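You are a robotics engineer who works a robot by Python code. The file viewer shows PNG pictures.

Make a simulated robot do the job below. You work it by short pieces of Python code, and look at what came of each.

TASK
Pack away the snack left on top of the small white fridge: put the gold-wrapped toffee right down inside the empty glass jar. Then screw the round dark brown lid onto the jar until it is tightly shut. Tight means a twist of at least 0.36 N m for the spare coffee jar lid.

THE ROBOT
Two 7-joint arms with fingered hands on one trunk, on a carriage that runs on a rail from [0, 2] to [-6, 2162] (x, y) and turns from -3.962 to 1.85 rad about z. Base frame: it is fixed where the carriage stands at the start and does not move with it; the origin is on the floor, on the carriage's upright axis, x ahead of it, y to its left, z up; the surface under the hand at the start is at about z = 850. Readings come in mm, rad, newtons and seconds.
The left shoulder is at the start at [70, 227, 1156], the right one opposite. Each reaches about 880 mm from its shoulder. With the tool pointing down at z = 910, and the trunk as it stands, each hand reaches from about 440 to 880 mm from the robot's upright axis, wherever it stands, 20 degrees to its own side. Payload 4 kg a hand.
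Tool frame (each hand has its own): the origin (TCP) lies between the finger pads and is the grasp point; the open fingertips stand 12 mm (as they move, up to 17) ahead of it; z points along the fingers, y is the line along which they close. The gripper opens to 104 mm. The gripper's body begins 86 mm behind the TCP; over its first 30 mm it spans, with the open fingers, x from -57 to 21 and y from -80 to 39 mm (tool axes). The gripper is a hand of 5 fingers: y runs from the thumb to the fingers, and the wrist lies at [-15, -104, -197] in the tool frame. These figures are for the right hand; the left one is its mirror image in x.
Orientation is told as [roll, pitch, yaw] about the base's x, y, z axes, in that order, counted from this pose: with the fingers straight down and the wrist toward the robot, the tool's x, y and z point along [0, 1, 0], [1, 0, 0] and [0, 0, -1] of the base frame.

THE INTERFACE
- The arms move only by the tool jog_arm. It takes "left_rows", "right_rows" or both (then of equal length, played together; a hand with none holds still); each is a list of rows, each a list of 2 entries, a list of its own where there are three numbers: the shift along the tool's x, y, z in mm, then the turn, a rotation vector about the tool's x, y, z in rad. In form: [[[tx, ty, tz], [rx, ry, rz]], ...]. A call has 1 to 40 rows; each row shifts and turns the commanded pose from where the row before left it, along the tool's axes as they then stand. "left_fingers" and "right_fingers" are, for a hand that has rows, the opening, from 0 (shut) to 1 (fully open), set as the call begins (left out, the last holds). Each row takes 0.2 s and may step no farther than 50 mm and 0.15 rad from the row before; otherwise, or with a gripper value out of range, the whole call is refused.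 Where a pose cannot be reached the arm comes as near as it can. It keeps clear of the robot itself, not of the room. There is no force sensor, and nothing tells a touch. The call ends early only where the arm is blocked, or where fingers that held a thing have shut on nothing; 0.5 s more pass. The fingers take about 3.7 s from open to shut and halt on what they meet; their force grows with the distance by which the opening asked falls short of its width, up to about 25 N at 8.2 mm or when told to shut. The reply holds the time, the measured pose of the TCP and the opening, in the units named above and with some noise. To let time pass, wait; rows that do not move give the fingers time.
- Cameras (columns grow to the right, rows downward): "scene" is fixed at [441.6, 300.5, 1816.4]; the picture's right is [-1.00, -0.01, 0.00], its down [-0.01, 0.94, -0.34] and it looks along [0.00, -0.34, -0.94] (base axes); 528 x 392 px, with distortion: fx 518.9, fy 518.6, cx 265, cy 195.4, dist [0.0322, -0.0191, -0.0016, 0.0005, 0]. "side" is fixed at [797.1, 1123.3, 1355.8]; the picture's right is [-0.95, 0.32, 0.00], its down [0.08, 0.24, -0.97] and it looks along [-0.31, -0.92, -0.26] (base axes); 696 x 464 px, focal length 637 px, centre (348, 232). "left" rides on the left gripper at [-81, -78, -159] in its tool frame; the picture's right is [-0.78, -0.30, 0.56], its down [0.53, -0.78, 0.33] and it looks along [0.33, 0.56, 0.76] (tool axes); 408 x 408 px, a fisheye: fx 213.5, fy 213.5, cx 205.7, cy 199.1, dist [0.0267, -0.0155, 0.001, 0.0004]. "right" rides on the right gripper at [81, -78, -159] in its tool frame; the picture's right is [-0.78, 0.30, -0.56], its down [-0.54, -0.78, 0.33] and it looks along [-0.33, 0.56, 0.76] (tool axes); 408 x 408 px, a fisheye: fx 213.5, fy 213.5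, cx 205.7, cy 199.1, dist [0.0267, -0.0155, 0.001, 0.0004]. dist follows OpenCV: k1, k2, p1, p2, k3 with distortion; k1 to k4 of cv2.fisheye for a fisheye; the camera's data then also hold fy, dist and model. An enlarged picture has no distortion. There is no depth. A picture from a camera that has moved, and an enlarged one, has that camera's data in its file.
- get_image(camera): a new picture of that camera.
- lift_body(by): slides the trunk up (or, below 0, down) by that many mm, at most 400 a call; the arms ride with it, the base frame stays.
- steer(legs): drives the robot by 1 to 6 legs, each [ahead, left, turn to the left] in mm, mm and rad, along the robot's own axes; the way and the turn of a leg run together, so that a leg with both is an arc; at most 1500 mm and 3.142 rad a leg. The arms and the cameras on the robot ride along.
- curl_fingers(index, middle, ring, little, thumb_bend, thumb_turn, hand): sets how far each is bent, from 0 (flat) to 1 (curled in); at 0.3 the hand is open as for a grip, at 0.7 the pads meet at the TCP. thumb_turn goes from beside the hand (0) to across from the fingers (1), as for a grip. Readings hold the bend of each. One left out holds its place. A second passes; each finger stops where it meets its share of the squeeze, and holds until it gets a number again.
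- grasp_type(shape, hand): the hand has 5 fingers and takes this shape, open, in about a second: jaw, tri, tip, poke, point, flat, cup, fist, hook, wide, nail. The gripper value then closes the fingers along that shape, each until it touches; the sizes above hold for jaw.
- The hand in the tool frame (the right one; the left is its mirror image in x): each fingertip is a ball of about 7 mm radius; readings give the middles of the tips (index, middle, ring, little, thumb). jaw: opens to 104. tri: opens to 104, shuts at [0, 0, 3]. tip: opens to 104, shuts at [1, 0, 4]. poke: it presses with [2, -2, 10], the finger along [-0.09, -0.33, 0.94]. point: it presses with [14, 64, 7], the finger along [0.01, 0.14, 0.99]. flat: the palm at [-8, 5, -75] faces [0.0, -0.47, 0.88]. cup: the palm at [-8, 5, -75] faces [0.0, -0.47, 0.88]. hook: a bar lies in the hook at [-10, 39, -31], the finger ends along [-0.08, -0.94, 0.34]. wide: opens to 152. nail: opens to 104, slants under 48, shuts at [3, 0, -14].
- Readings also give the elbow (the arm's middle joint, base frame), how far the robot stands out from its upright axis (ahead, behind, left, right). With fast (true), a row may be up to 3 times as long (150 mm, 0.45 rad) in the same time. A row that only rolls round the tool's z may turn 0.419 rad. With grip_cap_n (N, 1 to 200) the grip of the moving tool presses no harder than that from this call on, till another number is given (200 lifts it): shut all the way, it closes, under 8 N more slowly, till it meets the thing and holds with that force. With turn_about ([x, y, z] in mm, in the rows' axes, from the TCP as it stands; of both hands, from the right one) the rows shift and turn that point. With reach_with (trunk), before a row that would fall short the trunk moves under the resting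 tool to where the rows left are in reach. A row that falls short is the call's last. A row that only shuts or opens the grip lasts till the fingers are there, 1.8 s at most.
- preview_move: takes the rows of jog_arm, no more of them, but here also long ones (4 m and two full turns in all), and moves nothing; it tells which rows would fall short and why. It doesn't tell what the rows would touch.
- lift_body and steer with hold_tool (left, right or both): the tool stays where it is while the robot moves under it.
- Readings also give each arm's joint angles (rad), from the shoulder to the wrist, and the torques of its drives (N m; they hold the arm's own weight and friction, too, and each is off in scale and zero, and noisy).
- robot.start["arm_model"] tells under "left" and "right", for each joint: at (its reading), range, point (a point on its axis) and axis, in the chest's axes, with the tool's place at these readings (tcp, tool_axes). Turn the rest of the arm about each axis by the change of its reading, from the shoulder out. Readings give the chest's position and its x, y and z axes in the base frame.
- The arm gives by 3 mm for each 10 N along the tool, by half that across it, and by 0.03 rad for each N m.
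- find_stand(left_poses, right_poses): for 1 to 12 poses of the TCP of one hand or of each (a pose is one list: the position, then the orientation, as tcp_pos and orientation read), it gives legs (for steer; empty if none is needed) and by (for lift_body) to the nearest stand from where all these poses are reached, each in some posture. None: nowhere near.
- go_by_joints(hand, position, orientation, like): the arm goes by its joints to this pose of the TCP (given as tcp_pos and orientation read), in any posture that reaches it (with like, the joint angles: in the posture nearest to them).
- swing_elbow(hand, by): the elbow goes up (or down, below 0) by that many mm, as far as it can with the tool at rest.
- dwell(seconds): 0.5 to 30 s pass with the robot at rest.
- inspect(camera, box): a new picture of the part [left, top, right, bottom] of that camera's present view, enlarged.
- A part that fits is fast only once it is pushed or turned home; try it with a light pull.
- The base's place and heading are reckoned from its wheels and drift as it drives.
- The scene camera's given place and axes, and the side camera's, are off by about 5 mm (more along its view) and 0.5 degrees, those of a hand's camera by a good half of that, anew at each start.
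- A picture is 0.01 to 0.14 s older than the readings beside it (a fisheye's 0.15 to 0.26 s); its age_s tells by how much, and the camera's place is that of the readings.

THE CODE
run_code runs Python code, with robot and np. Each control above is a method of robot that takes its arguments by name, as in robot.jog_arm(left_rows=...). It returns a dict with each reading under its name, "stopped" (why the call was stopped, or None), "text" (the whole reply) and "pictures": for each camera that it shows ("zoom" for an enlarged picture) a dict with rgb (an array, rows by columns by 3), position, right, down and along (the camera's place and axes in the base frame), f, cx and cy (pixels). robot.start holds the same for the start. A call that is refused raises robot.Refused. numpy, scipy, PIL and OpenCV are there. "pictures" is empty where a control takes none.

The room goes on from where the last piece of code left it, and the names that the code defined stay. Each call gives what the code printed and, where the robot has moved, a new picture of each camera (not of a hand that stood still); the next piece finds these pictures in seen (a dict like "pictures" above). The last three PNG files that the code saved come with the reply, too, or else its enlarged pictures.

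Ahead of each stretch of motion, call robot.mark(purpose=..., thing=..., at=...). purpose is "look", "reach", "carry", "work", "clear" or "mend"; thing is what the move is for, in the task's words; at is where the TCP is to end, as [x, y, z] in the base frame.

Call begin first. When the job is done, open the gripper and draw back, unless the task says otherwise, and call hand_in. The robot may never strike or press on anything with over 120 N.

Request:
begin()

```text
The code runs in /workdir/runs/start0.
t: 0.0
left_tcp_pos: [543.0, 310.4, 1245.3]
left_orientation: [0.001, -0.002, 0.0]
left_finger_gap: 103.6
left_shape: jaw
left_bend: [0.3, 0.3, 0.3, 0.3, 0.3, 0.97]
left_fingertips: [[-6.3, 58.1, 2.8], [10.8, 58.5, 4.3], [27.7, 59.6, 0.4], [43.7, 57.0, -18.9], [-0.4, -59.0, 2.0]]
left_joint angles: [1.623, 0.819, -0.672, 1.655, 1.176, -2.011, 0.565]
left_joint torques: [10.56, -1.73, 3.91, -0.37, -0.46, 0.39, 0.15]
left_elbow: [308.9, 465.4, 1181.1]
right_tcp_pos: [615.8, -110.1, 1239.5]
right_orientation: [-0.001, 0.002, -0.002]
right_finger_gap: 103.9
right_shape: jaw
right_bend: [0.3, 0.3, 0.3, 0.3, 0.3, 0.97]
right_fingertips: [[6.2, 58.1, 2.4], [-11.6, 59.5, 3.7], [-27.9, 59.2, 0.2], [-42.6, 56.4, -19.1], [-0.3, -59.3, 1.5]]
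right_joint angles: [1.649, 0.284, -0.738, 1.395, 0.848, -2.011, 0.707]
right_joint torques: [18.41, -0.04, 3.38, 1.47, -0.43, 0.73, 0.01]
right_elbow: [398.6, -304.6, 1197.3]
trunk travel left (down, up): [-651.0, 289.0]
robot x, y, heading: [-0.2, 1.1, 0.004]
stands out: [691.0, 228.0, 2381.0, 386.0]
chest position: [-0.6, 3.3, 1156.3]
chest axes: [[1.0, 0.0, 0.0], [0.0, 1.0, 0.0], [0.0, 0.0, 1.0]]
at 0 s; pictures: scene, right, left, side
```

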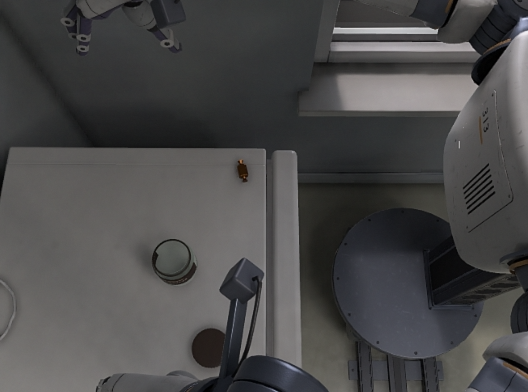

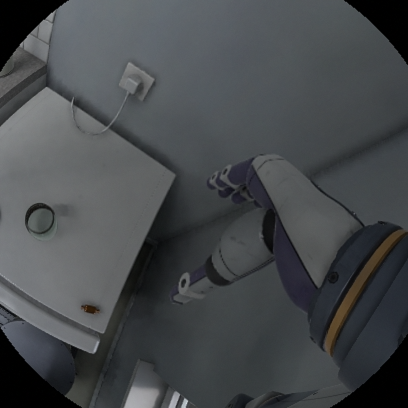

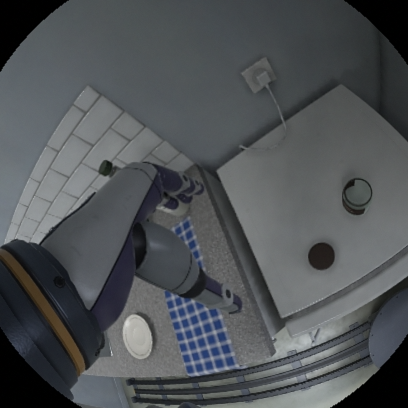

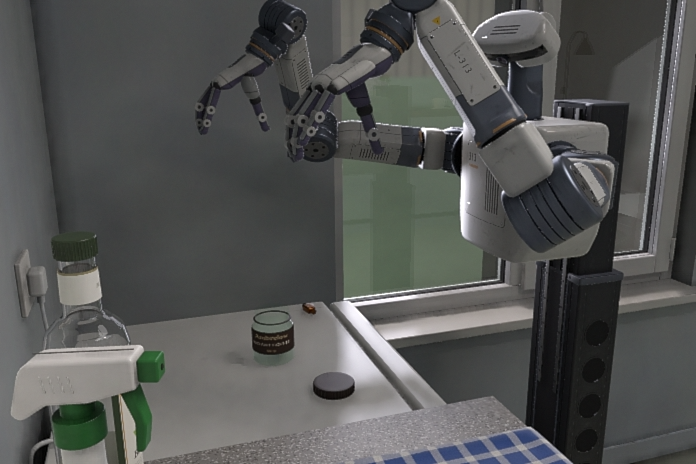

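```python
import numpy as np, cv2
from PIL import Image
S=robot.start
print(S.keys())
print(S['arm_model'])
for k,p in S['pictures'].items():
    print(k,{a:b for a,b in p.items() if a!='rgb'})
Z={}
Z['s_jar']=robot.inspect(camera='scene',box=[135,222,215,302])
Z['s_tof']=robot.inspect(camera='scene',box=[212,141,272,201])
Z['s_lid']=robot.inspect(camera='scene',box=[170,308,250,388])
for k in Z:
    print(k,Z[k]['text'],{a:b for a,b in Z[k]['pictures']['zoom'].items() if a!='rgb'},Z[k]['pictures']['zoom']['rgb'].shape)
```

```text
dict_keys(['stopped', 'text', 't', 'left_tcp_pos', 'left_orientation', 'left_finger_gap', 'left_shape', 'left_bend', 'left_fingertips', 'left_joint angles', 'left_joint torques', 'left_elbow', 'right_tcp_pos', 'right_orientation', 'right_finger_gap', 'right_shape', 'right_bend', 'right_fingertips', 'right_joint angles', 'right_joint torques', 'right_elbow', 'trunk travel left (down, up)', 'robot x, y, heading', 'stands out', 'chest position', 'chest axes', 'pictures', 'arm_model'])
{'left': {'at': [1.62316, 0.81908, -0.67213, 1.65422, 1.1767, -2.0101, 0.56549], 'range': [[-1.15192, 2.96706], [-0.40143, 2.56563], [-2.56563, 2.56563], [0.03491, 2.51327], [-2.86234, 2.86234], [-2.00713, 2.00713], [-3.00197, 3.00197]], 'point': [[70.0, 155.0, 0.0], [70.0, 225.0, 0.0], [139.5, 299.5, 3.7], [310.1, 464.9, 28.3], [360.7, 429.1, 112.2], [438.0, 323.6, 286.2], [471.1, 323.6, 242.2]], 'axis': [[0.0, -1.0, 0.0], [-0.0524, 0.0, 0.9986], [-0.682, -0.7305, -0.0358], [0.6034, -0.5344, -0.5919], [-0.355, 0.4846, -0.7995], [-0.4276, -0.8446, -0.3221], [-0.6015, -0.0002, 0.7989]], 'slides': [False, False, False, False, False, False, False], 'tcp': [542.4, 308.6, 88.9], 'tool_axes': [[-0.0005, 1.0, -0.0002], [1.0, 0.0005, -0.0004], [-0.0004, -0.0002, -1.0]]}, 'right':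 {'at': [1.65021, 0.28379, -0.73845, 1.39417, 0.8484, -2.0101, 0.70633], 'range': [[-1.15192, 2.96706], [-0.40143, 2.56563], [-2.56563, 2.56563], [0.03491, 2.51327], [-2.86234, 2.86234], [-2.00713, 2.00713], [-3.00197, 3.00197]], 'point': [[70.0, -155.0, 0.0], [70.0, -225.0, 0.0], [167.6, -253.6, 7.8], [397.9, -307.3, 40.9], [446.6, -254.9, 117.0], [510.8, -127.2, 281.0], [543.9, -127.2, 237.0]], 'axis': [[0.0, -1.0, 0.0], [0.0793, 0.0, -0.9968], [0.957, -0.28, 0.0761], [-0.2598, -0.7099, 0.6546], [0.2953, 0.587, 0.7538], [0.518, -0.7613, 0.39], [0.601, -0.0005, -0.7992]], 'slides': [False, False, False, False, False, False, False], 'tcp': [615.1, -112.3, 83.6], 'tool_axes': [[0.001, 1.0, 0.0002], [1.0, -0.001, -0.001], [-0.001, 0.0002, -1.0]]}}
scene {'position': array([ 441.6,  300.5, 1816.4]), 'right': array([-0.9999, -0.01  ,  0.    ]), 'down': array([-0.0094,  0.9387, -0.3446]), 'along': array([ 0.0035, -0.3445, -0.9388]), 'f': 518.9, 'cx': 265.0, 'cy': 195.4, 'fy': 518.6, 'dist': array([ 0.0322, -0.0191, -0.0016,  0.0005,  0.    ]), 'model': 'radial', 'age_s': 0.034}
right {'position': array([ 537.6,  -29.1, 1399.1]), 'right': array([ 0.2943, -0.7776,  0.5555]), 'down': array([-0.7782, -0.5325, -0.3329]), 'along': array([ 0.5547, -0.3344, -0.7619]), 'f': 213.5, 'cx': 205.7, 'cy': 199.1, 'fy': 213.5, 'dist': array([ 0.0267, -0.0155,  0.001 ,  0.0004]), 'model': 'fisheye', 'age_s': 0.231}
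left {'position': array([ 463.9,  228.9, 1404.7]), 'right': array([-0.2958, -0.7768, -0.556 ]), 'down': array([-0.7772,  0.5341, -0.3328]), 'along': array([ 0.5556,  0.3337, -0.7617]), 'f': 213.5, 'cx': 205.7, 'cy': 199.1, 'fy': 213.5, 'dist': array([ 0.0267, -0.0155,  0.001 ,  0.0004]), 'model': 'fisheye', 'age_s': 0.226}
side {'position': array([ 797.1, 1123.3, 1355.8]), 'right': array([-0.9469,  0.3215,  0.    ]), 'down': array([ 0.0825,  0.2429, -0.9665]), 'along': array([-0.3107, -0.9152, -0.2566]), 'f': 637.4, 'cx': 348.0, 'cy': 232.0, 'age_s': 0.027}
s_jar 4.91 times; it has an f, cx and cy of its own {'position': array([ 441.6,  300.5, 1816.4]), 'right': array([-0.9999, -0.01  ,  0.    ]), 'down': array([-0.0094,  0.9387, -0.3446]), 'along': array([ 0.0035, -0.3445, -0.9388]), 'f': 2546.0, 'cx': 705.0, 'cy': -130.6, 'age_s': 0.034} (393, 528, 3)
s_tof 6.54 times; it has an f, cx and cy of its own {'position': array([ 441.6,  300.5, 1816.4]), 'right': array([-0.9999, -0.01  ,  0.    ]), 'down': array([-0.0094,  0.9387, -0.3446]), 'along': array([ 0.0035, -0.3445, -0.9388]), 'f': 3393.5, 'cx': 414.2, 'cy': 355.7, 'age_s': 0.034} (393, 528, 3)
s_lid 4.93 times; it has an f, cx and cy of its own {'position': array([ 441.6,  300.5, 1816.4]), 'right': array([-0.9999, -0.01  ,  0.    ]), 'down': array([-0.0094,  0.9387, -0.3446]), 'along': array([ 0.0035, -0.3445, -0.9388]), 'f': 2556.3, 'cx': 534.6, 'cy': -554.5, 'age_s': 0.034} (393, 528, 3)
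at 0 s; pictures: 002_zoom.png, 003_zoom.png, 004_zoom.png
```

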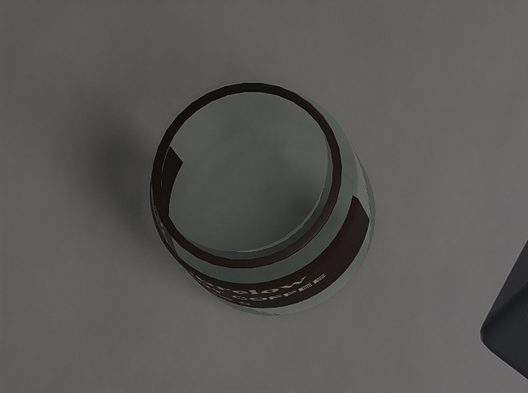

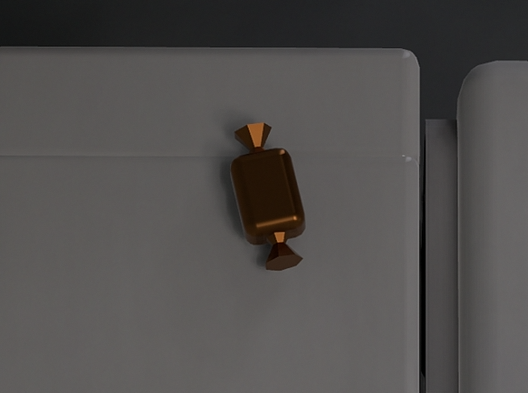

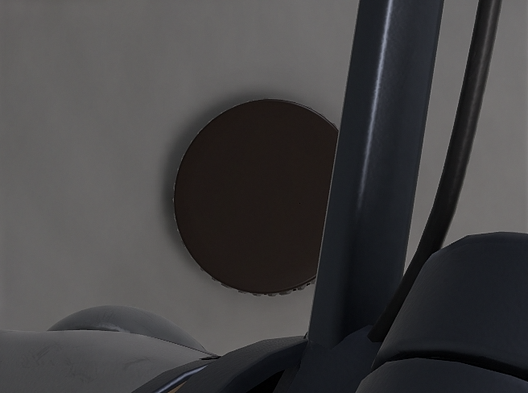

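```python
Z['d_jar']=robot.inspect(camera='side',box=[233,298,313,378])
Z['d_tof']=robot.inspect(camera='side',box=[280,280,340,340])
Z['d_lid']=robot.inspect(camera='side',box=[294,346,374,426])
for k in ['d_jar','d_tof','d_lid']:
    print(k,{a:b for a,b in Z[k]['pictures']['zoom'].items() if a!='rgb'},Z[k]['pictures']['zoom']['rgb'].shape)
```

```text
d_jar {'position': array([ 797.1, 1123.3, 1355.8]), 'right': array([-0.9469,  0.3215,  0.    ]), 'down': array([ 0.0825,  0.2429, -0.9665]), 'along': array([-0.3107, -0.9152, -0.2566]), 'f': 3697.0, 'cx': 783.0, 'cy': -382.8, 'age_s': 0.027} (464, 696, 3)
d_tof {'position': array([ 797.1, 1123.3, 1355.8]), 'right': array([-0.9469,  0.3215,  0.    ]), 'down': array([ 0.0825,  0.2429, -0.9665]), 'along': array([-0.3107, -0.9152, -0.2566]), 'f': 4929.3, 'cx': 641.9, 'cy': -371.2, 'age_s': 0.027} (464, 696, 3)
d_lid {'position': array([ 797.1, 1123.3, 1355.8]), 'right': array([-0.9469,  0.3215,  0.    ]), 'down': array([ 0.0825,  0.2429, -0.9665]), 'along': array([-0.3107, -0.9152, -0.2566]), 'f': 3697.0, 'cx': 429.2, 'cy': -661.2, 'age_s': 0.027} (464, 696, 3)
at 0 s; pictures: 005_zoom.png, 006_zoom.png, 007_zoom.png
```

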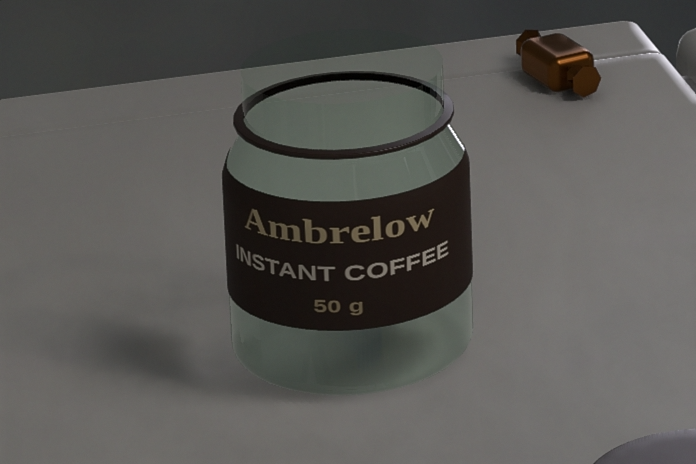

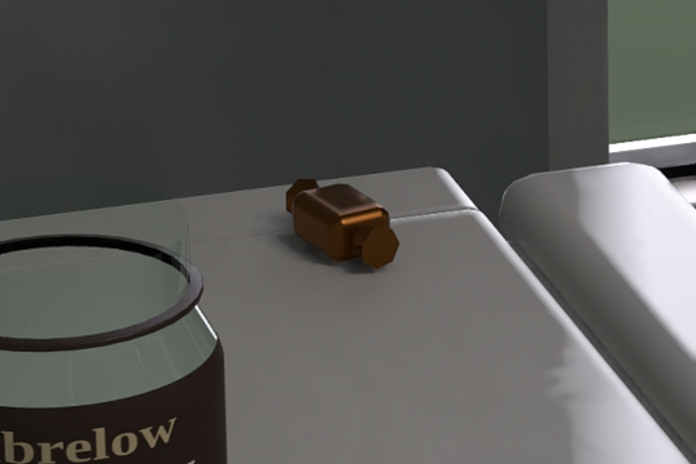

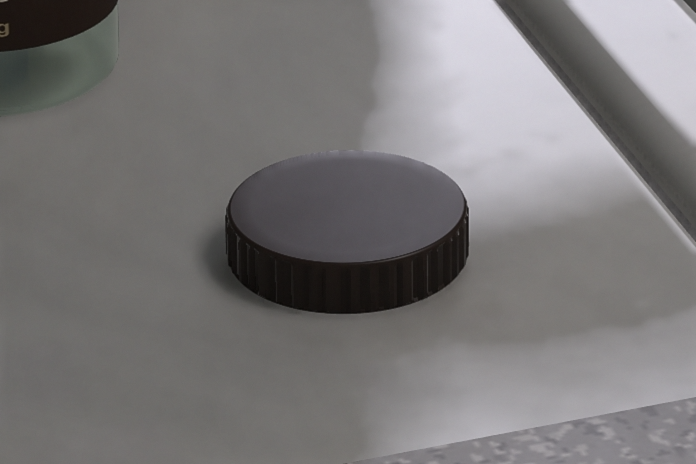

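```python
from scipy.spatial.transform import Rotation as Rot
from scipy.optimize import least_squares
def ray(p,u,v):
    fy=p.get('fy',p['f'])
    x=(u-p['cx'])/p['f']; y=(v-p['cy'])/fy
    m=p.get('model')
    K=np.array([[p['f'],0,p['cx']],[0,fy,p['cy']],[0,0,1.]])
    if m=='fisheye':
        x,y=cv2.fisheye.undistortPoints(np.array([[[u,v]]],float),K,np.array(p['dist'],float))[0,0]
    elif m=='radial':
        x,y=cv2.undistortPoints(np.array([[[u,v]]],float),K,np.array(p['dist'],float))[0,0]
    d=x*p['right']+y*p['down']+p['along']
    return np.array(p['position'],float),d/np.linalg.norm(d)
def proj(p,P):
    P=np.atleast_2d(P)-p['position']
    c=np.stack([P@p['right'],P@p['down'],P@p['along']],1)
    fy=p.get('fy',p['f']); m=p.get('model')
    K=np.array([[p['f'],0,p['cx']],[0,fy,p['cy']],[0,0,1.]])
    if m=='fisheye':
        r=np.hypot(c[:,0],c[:,1]); th=np.arctan2(r,c[:,2]); k=p['dist']
        td=th*(1+k[0]*th**2+k[1]*th**4+k[2]*th**6+k[3]*th**8)
        return np.stack([p['f']*td*c[:,0]/r+p['cx'],fy*td*c[:,1]/r+p['cy']],1)
    if m=='radial':
        return cv2.projectPoints(c,np.zeros(3),np.zeros(3),K,np.array(p['dist'],float))[0][:,0]
    return np.stack([p['f']*c[:,0]/c[:,2]+p['cx'],fy*c[:,1]/c[:,2]+p['cy']],1)
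def onz(p,u,v,z):
    o,d=ray(p,u,v); return o+d*(z-o[2])/d[2]
def tri(rs):
    A=np.zeros((3,3));b=np.zeros(3)
    for o,d in rs:
        M=np.eye(3)-np.outer(d,d);A+=M;b+=M@o
    P=np.linalg.solve(A,b)
    return P,[round(float(np.linalg.norm((np.eye(3)-np.outer(d,d))@(P-o))),1) for o,d in rs]
def zp(k): return Z[k]['pictures']['zoom']
Z['l_jar']=robot.inspect(camera='left',box=[327,166,387,226])
Z['l_lid']=robot.inspect(camera='left',box=[291,226,351,286])
Z['r_jar']=robot.inspect(camera='right',box=[11,191,71,251])
for k in ['l_jar','l_lid','r_jar']:
    print(k,{a:b for a,b in zp(k).items() if a!='rgb'},zp(k)['rgb'].shape)
print(tri([ray(zp('s_jar'),247,175),ray(zp('d_jar'),344,115)]))
print(tri([ray(zp('s_lid'),270,195),ray(zp('d_lid'),347,206)]))
print(tri([ray(zp('s_tof'),267,187),ray(zp('d_tof'),341,198)]))
```

```text
l_jar {'position': array([ 463.9,  228.9, 1404.7]), 'right': array([-0.2958, -0.7768, -0.556 ]), 'down': array([-0.7772,  0.5341, -0.3328]), 'along': array([ 0.5556,  0.3337, -0.7617]), 'f': 826.0, 'cx': -523.2, 'cy': 219.9, 'age_s': 0.226} (408, 408, 3)
l_lid {'position': array([ 463.9,  228.9, 1404.7]), 'right': array([-0.2958, -0.7768, -0.556 ]), 'down': array([-0.7772,  0.5341, -0.3328]), 'along': array([ 0.5556,  0.3337, -0.7617]), 'f': 940.7, 'cx': -398.0, 'cy': -99.7, 'age_s': 0.226} (408, 408, 3)
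r_jar {'position': array([ 537.6,  -29.1, 1399.1]), 'right': array([ 0.2943, -0.7776,  0.5555]), 'down': array([-0.7782, -0.5325, -0.3329]), 'along': array([ 0.5547, -0.3344, -0.7619]), 'f': 704.8, 'cx': 917.3, 'cy': 100.0, 'age_s': 0.231} (408, 408, 3)
(array([597.56822134,  95.18505368, 927.39998399]), [9.6, 9.6])
(array([529.59972306, 240.92061457, 865.44470127]), [7.8, 7.8])
(array([480.20141469, -99.28375694, 862.86537299]), [11.1, 11.1])
at 0 s; pictures: 008_zoom.png, 009_zoom.png, 010_zoom.png
```

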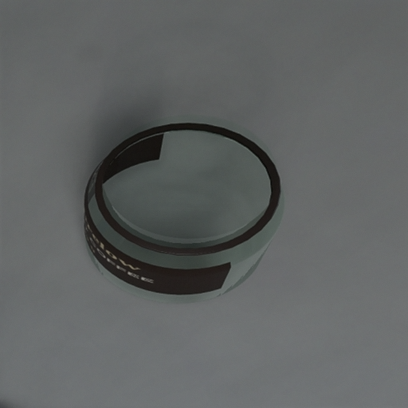

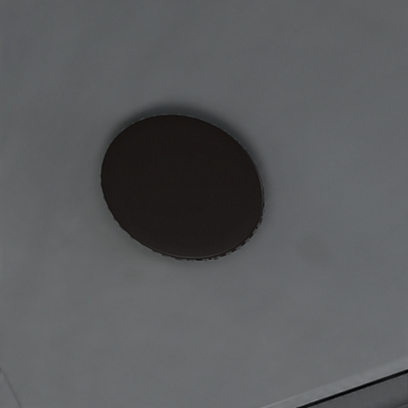

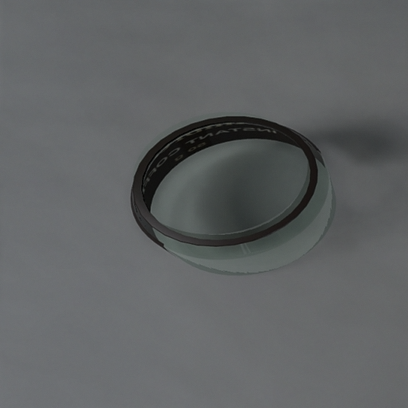

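```python
Z['r_tof']=robot.inspect(camera='right',box=[65,284,115,334])
rj=[ray(zp('s_jar'),247,175),ray(zp('d_jar'),344,115),ray(zp('l_jar'),188,189),ray(zp('r_jar'),225,181)]
for r in rj:
    o,d=r; print(o+d*(920-o[2])/d[2])
print(tri(rj)); print(tri(rj[2:])); print(tri([rj[0]]+rj[2:])); print(tri(rj[1:]))
rl=[ray(zp('s_lid'),270,195),ray(zp('d_lid'),347,206),ray(zp('l_lid'),181.5,186)]
for r in rl:
    o,d=r; print(o+d*(866-o[2])/d[2])
print(tri(rl))
R0=np.array([[0,1,0],[1,0,0],[0,0,-1.]]).T
def RofO(o): return Rot.from_euler('xyz',o).as_matrix()@R0
def OofR(R): return Rot.from_matrix(R@R0.T).as_euler('xyz')
def tips(s,h):
    return np.array(s[h+'_tcp_pos'])+np.array(s[h+'_fingertips'])@RofO(s[h+'_orientation']).T
def draw(p,pts,name,scale=1,col=(0,255,0),gain=1.5):
    im=np.clip(p['rgb'].astype(float)*gain,0,255).astype(np.uint8)
    im=cv2.resize(im,None,fx=scale,fy=scale,interpolation=cv2.INTER_CUBIC)
    if pts is not None:
        for u,v in proj(p,pts):
            if np.isfinite(u) and abs(u)<1e4 and abs(v)<1e4: cv2.circle(im,(int(round((u)*scale)),int(round((v)*scale))),2,col,-1)
    Image.fromarray(im).save(name)
Z['d_h']=robot.inspect(camera='side',box=[185,50,405,190])
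Z['s_h']=robot.inspect(camera='scene',box=[50,0,200,90])
allt=np.vstack([tips(S,'left'),tips(S,'right')])
draw(zp('d_h'),allt,'a.png',2); draw(zp('s_h'),allt,'b.png',2); draw(zp('r_tof'),None,'c.png',2)
```

```text
[608.26954016  90.13011204 920.        ]
[586.20640994  85.83527175 920.        ]
[594.15016405  88.72962889 920.        ]
[600.32054956 101.98100755 920.        ]
(array([596.40534335,  95.46600262, 929.05676263]), [10.4, 9.0, 6.2, 4.7])
(array([593.32891101,  95.27147878, 939.84229743]), [4.5, 4.5])
(array([597.06259768,  95.18232516, 940.01597158]), [7.4, 8.1, 1.4])
(array([593.187908  ,  96.36175412, 927.92869516]), [5.5, 5.3, 6.8])
[536.8767215  238.12864909 866.        ]
[523.1762307  246.30893048 866.        ]
[525.28137647 236.66746483 866.        ]
(array([528.03647122, 238.56632633, 863.64068324]), [9.0, 7.0, 3.1])
at 0 s; pictures: a.png, b.png, c.png
```

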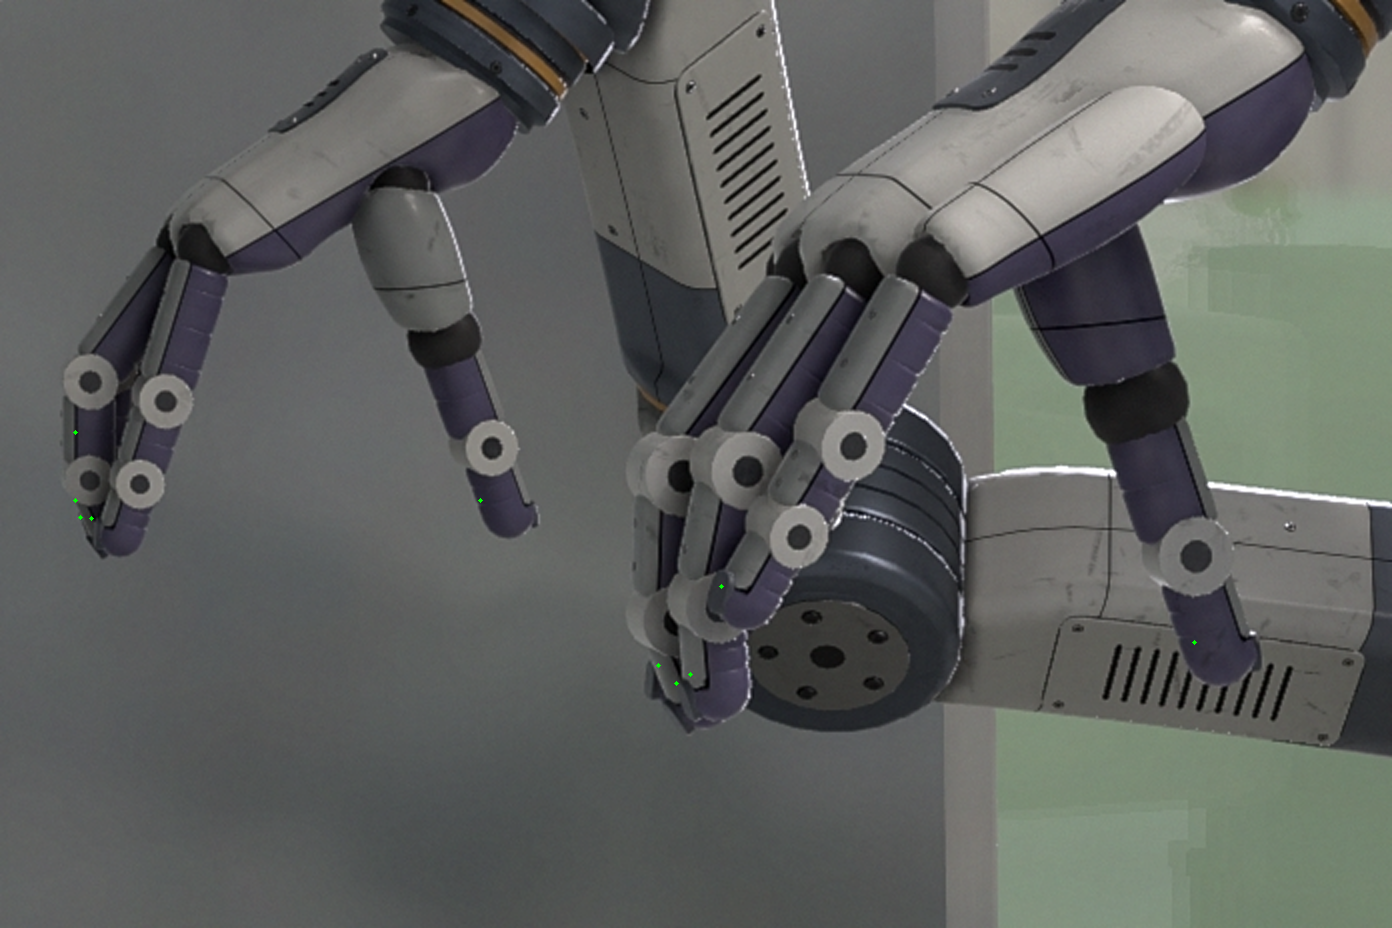

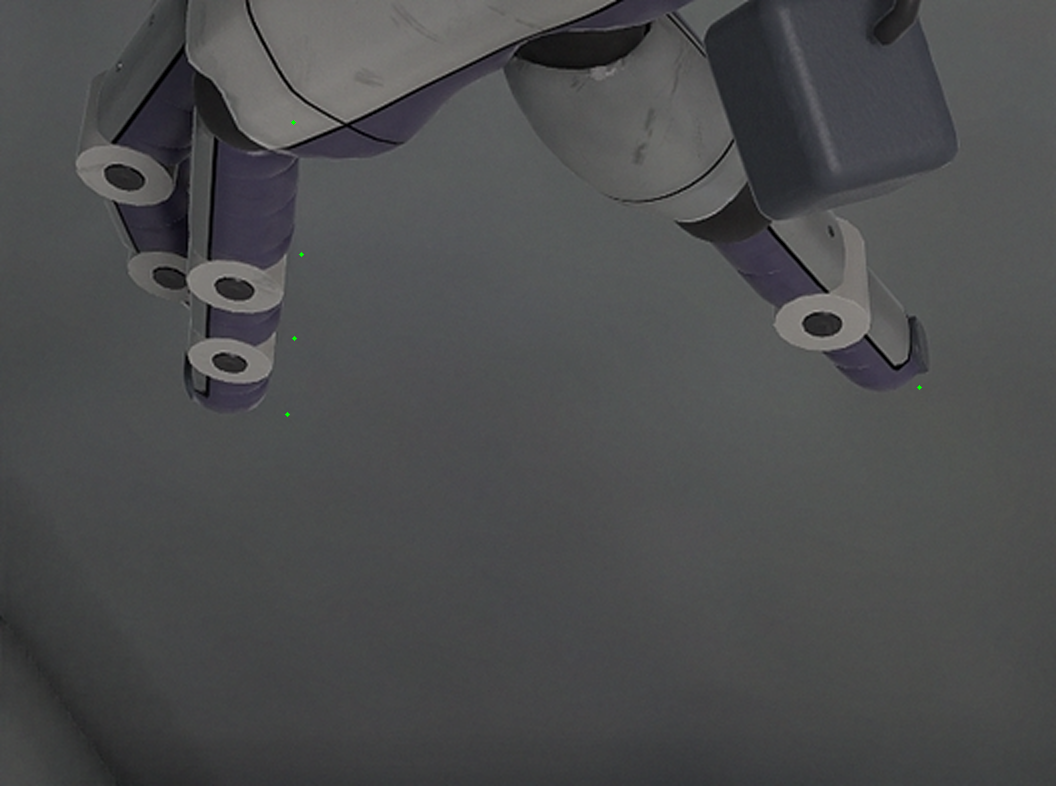

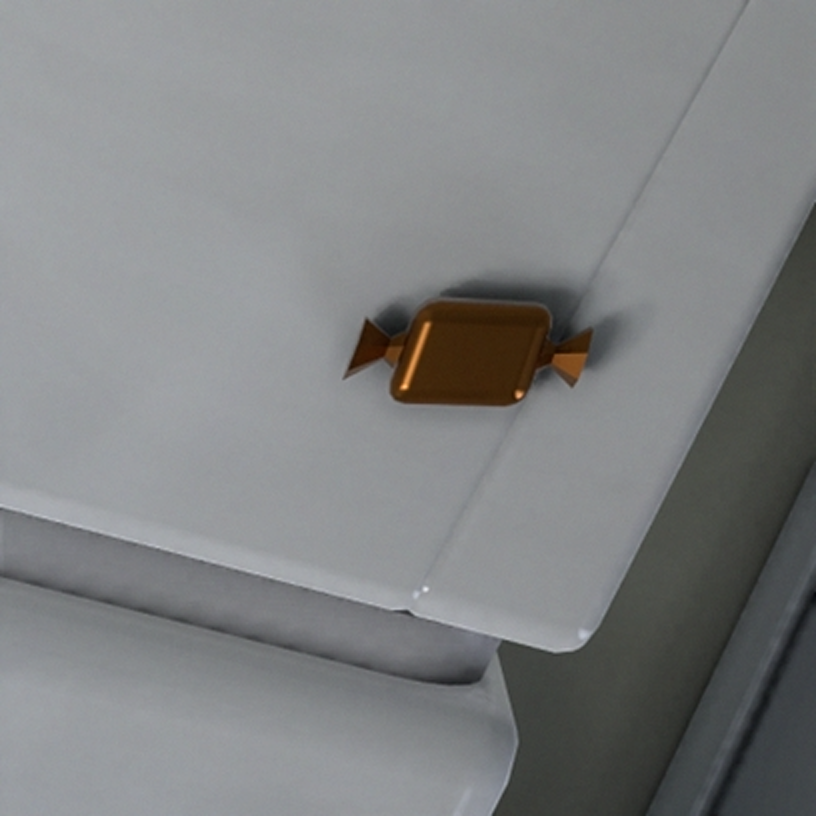

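```python
Z['r_h']=robot.inspect(camera='right',box=[140,160,290,310])
Z['l_h']=robot.inspect(camera='left',box=[130,165,280,315])
draw(zp('r_h'),tips(S,'right'),'a.png',3,gain=2); draw(zp('l_h'),tips(S,'left'),'b.png',3,gain=2)
```

```text
at 0 s; pictures: a.png, b.png
```

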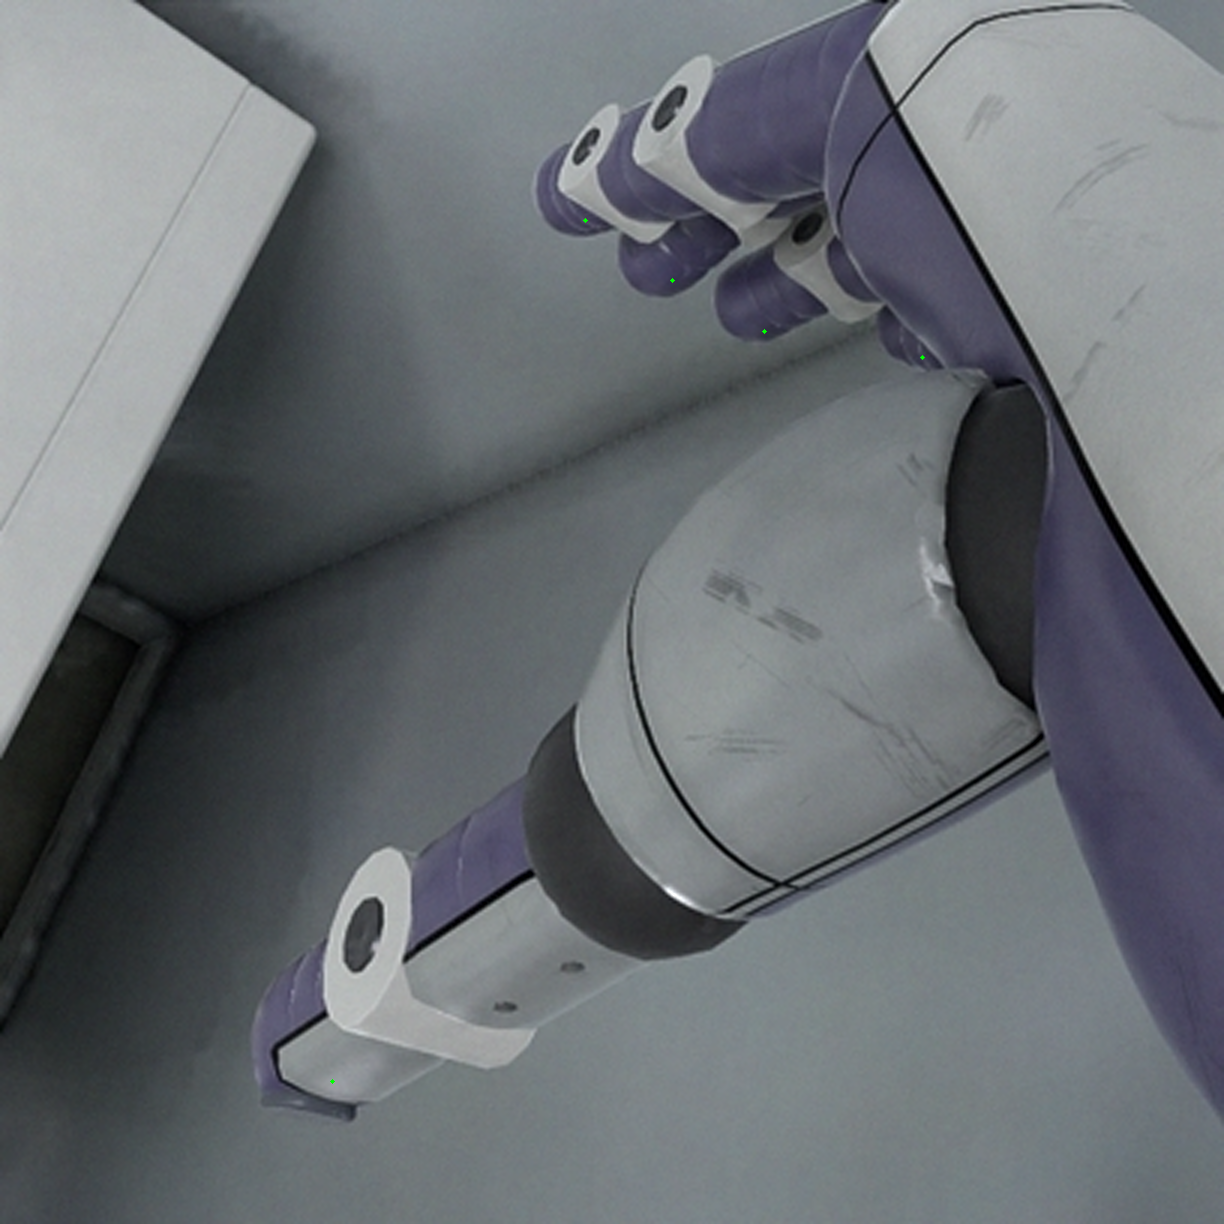

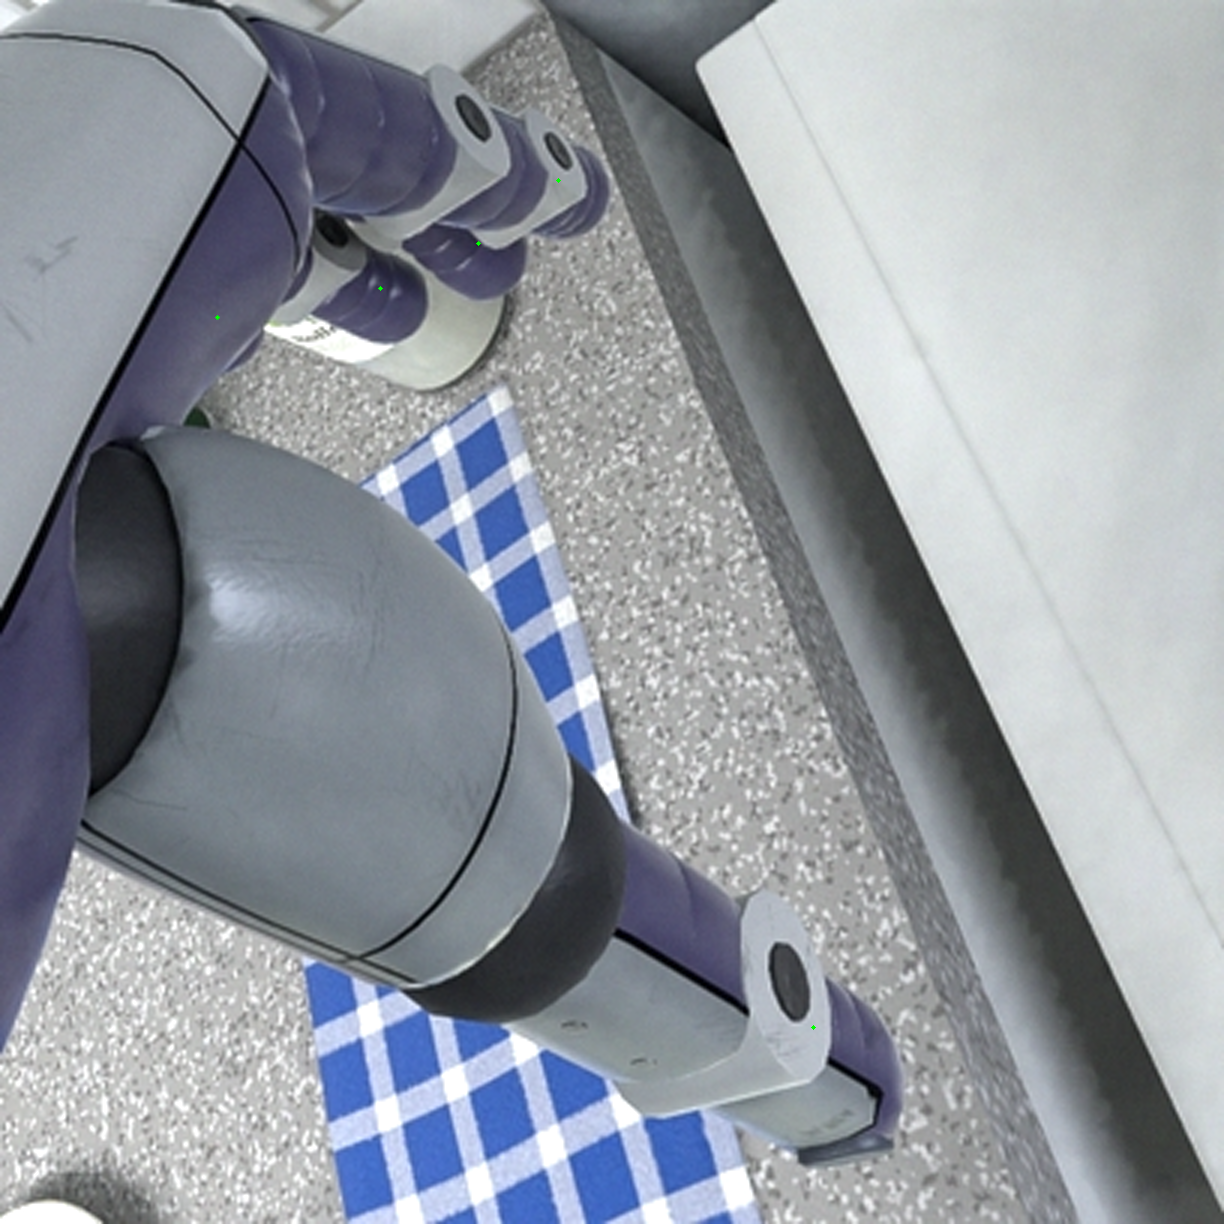

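```python
OBS=[]  # (cam, pic, target(name or xyz), uv, sigma_mm)
def ob(cam,pic,t,u,v,sg=0.7): OBS.append((cam,{k:v_ for k,v_ in pic.items() if k!='rgb'},t,np.array([u,v],float),sg))
tR=tips(S,'right'); tL=tips(S,'left')
for i,(u,v) in zip([0,1,2,4],[(578,190),(663,253),(758,297),(320,1040)]): ob('right',zp('r_h'),tR[i],u/3,v/3,0.9)
for i,(u,v) in zip([0,1,2,4],[(566,192),(484,255),(383,298),(833,1078)]): ob('left',zp('l_h'),tL[i],u/3,v/3,0.9)
for t,(u,v) in zip([tR[4],tR[0],tL[4],tL[3]],[(508,512),(122,535),(1221,651),(748,600)]): ob('side',zp('d_h'),t,u/2,v/2,1.0)
for t,(u,v) in zip([tR[0],tR[4]],[(228,374),(877,347)]): ob('scene',zp('s_h'),t,u/2,v/2,1.0)
ob('scene',zp('s_jar'),'ring',247,175);ob('side',zp('d_jar'),'ring',344,114.5);ob('left',zp('l_jar'),'ring',188,189,1.5);ob('right',zp('r_jar'),'ring',227,181,1.5)
ob('scene',zp('s_lid'),'lid',273,195);ob('side',zp('d_lid'),'lid',347,205);ob('left',zp('l_lid'),'lid',179,184,1.5)
ob('scene',zp('s_tof'),'tof',267,186);ob('side',zp('d_tof'),'tof',341,198);ob('right',zp('r_tof'),'tof',470/2,358/2)
CAMS=['scene','side','left','right']
CAL={c:np.zeros(6) for c in CAMS}
def corr(cam,p,c=None):
    c=CAL[cam] if c is None else c
    A=np.stack([p['right'],p['down'],p['along']],1)
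    U,_,Vt=np.linalg.svd(A);A=U@Vt
    q=dict(p); q['position']=p['position']+A@c[:3]
    B=A@Rot.from_rotvec(c[3:]).as_matrix()
    q['right'],q['down'],q['along']=B.T
    return q
PT={'ring':np.array([597,95,927.]),'lid':np.array([528,238,865.]),'tof':np.array([480,-99,863.])}
def BA(verbose=True):
    names=sorted({o[2] for o in OBS if isinstance(o[2],str)})
    def res(x):
        cal={c:x[6*i:6*i+6]*[1,1,1,1e-3,1e-3,1e-3] for i,c in enumerate(CAMS)}
        pts={n:x[24+3*i:27+3*i] for i,n in enumerate(names)}
        r=[]
        for cam,p,t,uv,sg in OBS:
            P=pts[t] if isinstance(t,str) else t
            o,d=ray(corr(cam,p,cal[cam]),*uv)
            r+=list(((P-o)-d*((P-o)@d))/sg)
        for i,c in enumerate(CAMS):
            s=np.array([5,5,8,9,9,9.]) if i<2 else np.array([3,3,4,5,5,5.])
            r+=list(x[6*i:6*i+6]/s)
        return np.array(r)
    x0=np.concatenate([CAL[c]*[1,1,1,1e3,1e3,1e3] for c in CAMS]+[PT[n] for n in names])
    s=least_squares(res,x0); C=np.linalg.inv(s.jac.T@s.jac); sd=np.sqrt(np.diag(C))
    for i,c in enumerate(CAMS):
        CAL[c]=s.x[6*i:6*i+6]*[1,1,1,1e-3,1e-3,1e-3]; print(c,s.x[6*i:6*i+6].round(1))
    for i,n in enumerate(names):
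        PT[n]=s.x[24+3*i:27+3*i]; print(n,PT[n].round(1),sd[24+3*i:27+3*i].round(1))
    if verbose: print([(o[0],o[2] if isinstance(o[2],str) else 'tip',round(float(np.linalg.norm(s.fun[3*i:3*i+3])*o[4]),1)) for i,o in enumerate(OBS)])
np.set_printoptions(suppress=True,linewidth=160)
BA()
Z['d_jar2']=robot.inspect(camera='side',box=[236,298,310,372])
im=zp('d_jar2')['rgb'].astype(float)
im=np.clip((im-30)*2.6,0,255).astype(np.uint8)
Image.fromarray(cv2.resize(im[:,170:530],None,fx=3,fy=3,interpolation=cv2.INTER_CUBIC)).save('a.png')
im=zp('s_jar')['rgb'].astype(float)
im=np.clip((im-50)*4,0,255).astype(np.uint8)
Image.fromarray(cv2.resize(im[50:340,110:410],None,fx=3,fy=3,interpolation=cv2.INTER_CUBIC)).save('b.png')
```

```text
scene [-1.1  1.4 11.8 -4.6  8.6  6.3]
side [ 0.9 -0.7 -1.1  1.7 -8.3  4.8]
left [-1.  -2.1  5.6 -1.2 -2.  -0.6]
right [ 0.8  4.   0.5 -2.1  1.9  0.6]
lid [530.  239.6 866.7] [1.3 1.7 2.4]
ring [597.6  95.  928.6] [1.1 1.4 1.8]
tof [481.6 -95.7 865.9] [1.3 1.7 2.4]
[('right', 'tip', 0.2), ('right', 'tip', 0.3), ('right', 'tip', 0.8), ('right', 'tip', 0.2), ('left', 'tip', 0.2), ('left', 'tip', 0.0), ('left', 'tip', 0.3), ('left', 'tip', 0.5), ('side', 'tip', 0.5), ('side', 'tip', 0.4), ('side', 'tip', 0.2), ('side', 'tip', 0.2), ('scene', 'tip', 0.3), ('scene', 'tip', 0.5), ('scene', 'ring', 0.6), ('side', 'ring', 0.2), ('left', 'ring', 1.3), ('right', 'ring', 0.8), ('scene', 'lid', 0.5), ('side', 'lid', 0.3), ('left', 'lid', 1.2), ('scene', 'tof', 0.2), ('side', 'tof', 0.2), ('right', 'tof', 0.1)]
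at 0 s; pictures: a.png, b.png
```

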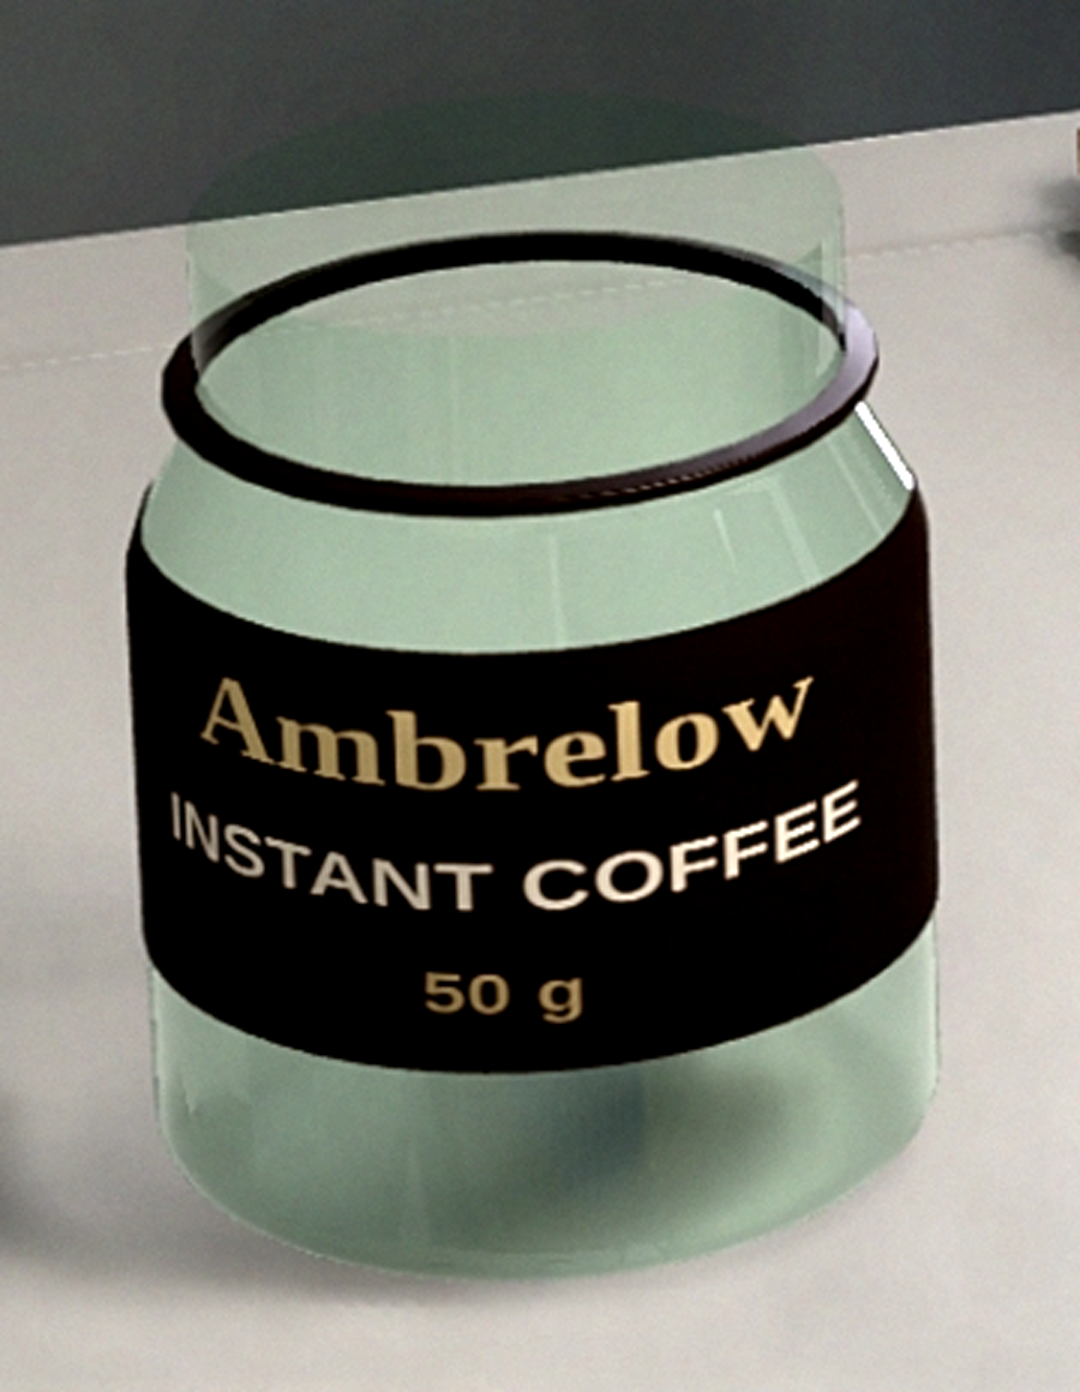

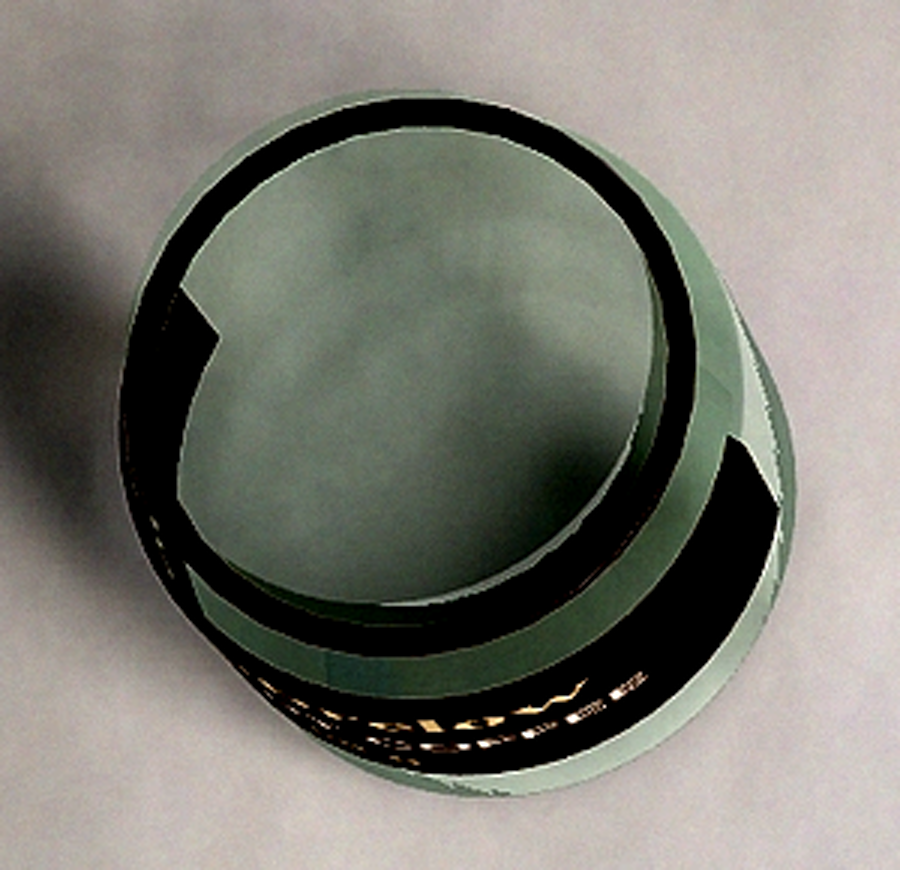

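```python
def circ(c,r,z,n=48):
    a=np.linspace(0,2*np.pi,n,endpoint=False); return np.stack([c[0]+r*np.cos(a),c[1]+r*np.sin(a),np.full(n,z)],1)
J=PT['ring']; L=PT['lid']
draw(corr('side',zp('d_jar2')),np.vstack([circ(J,30.2,944.5),circ(J,33,928.6),circ(J,37,911),circ(J,36,853)]),'a.png',2)
draw(corr('side',zp('d_lid')),np.vstack([circ(L,33,866.7),circ(L,34,851)]),'b.png',2)
pt=corr('scene',zp('s_tof'))
a=onz(pt,252,126,859);b=onz(pt,285,262,859);print('toffee ends',a,b,np.linalg.norm(a-b),np.degrees(np.arctan2(*(b-a)[1::-1])))
a=onz(pt,236,195,861);b=onz(pt,297,181,861);print('w',np.linalg.norm(a-b))
pt=corr('right',zp('r_tof'))
a=onz(pt,583/2,357/2,859);b=onz(pt,354/2,348/2,859);print('toffee ends',a,b,np.linalg.norm(a-b),np.degrees(np.arctan2(*(b-a)[1::-1])))
sc=corr('scene',S['pictures']['scene']); sd=corr('side',S['pictures']['side'])
print('fridge corners',onz(sc,9,148,851),onz(sc,265,148,851),onz(sc,297,152,851))
print('wall/floor',onz(sc,350,183,0))
print('sill',tri([ray(sc,300,112),ray(sd,378,337)]))
lc=corr('left',S['pictures']['left'])
print('fridge left',onz(lc,217,169,851),onz(lc,280,317,851),'counter',tri([ray(lc,274,355),ray(sd,493,397)]))
AM=S['arm_model']
def fk(h,q):
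    m=AM[h];T=np.eye(4);pts=[];ax=[]
    for i in range(7):
        p=np.array(m['point'][i]);a=np.array(m['axis'][i]);a/=np.linalg.norm(a)
        pts.append(T[:3,:3]@p+T[:3,3]);ax.append(T[:3,:3]@a)
        R=Rot.from_rotvec(a*(q[i]-m['at'][i])).as_matrix();M=np.eye(4);M[:3,:3]=R;M[:3,3]=p-R@p;T=T@M
    return T[:3,:3]@np.array(m['tcp'])+T[:3,3],T[:3,:3]@np.array(m['tool_axes']).T,np.array(pts),np.array(ax)
print(fk('right',S['right_joint angles'])[0]+S['chest position'])
```

```text
toffee ends [ 486.84302835 -118.46904678  859.        ] [476.19771047 -74.1323998  859.        ] 45.59672200530315 103.50125936095421
w 18.864620225351477
toffee ends [ 487.02649628 -117.32811189  859.        ] [476.72665237 -74.72883805 859.        ] 43.82676027403647 103.59236956436597
fridge corners [ 950.00643273 -146.15831567  851.        ] [ 437.56651675 -149.21583501  851.        ] [ 373.07112321 -140.57903927  851.        ]
wall/floor [ 115.73690336 -405.40551769    0.        ]
sill (array([ 306.37341034, -289.81253536,  697.38627655]), [52.6, 52.6])
fridge left [950.31521092 392.47657963 851.        ] [440.9524039  397.72509077 851.        ] counter (array([358.94988711, 428.37683104, 906.9085426 ]), [2.6, 2.6])
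[ 614.40785247 -109.16540558 1239.39592741]
at 0 s; pictures: a.png, b.png
```

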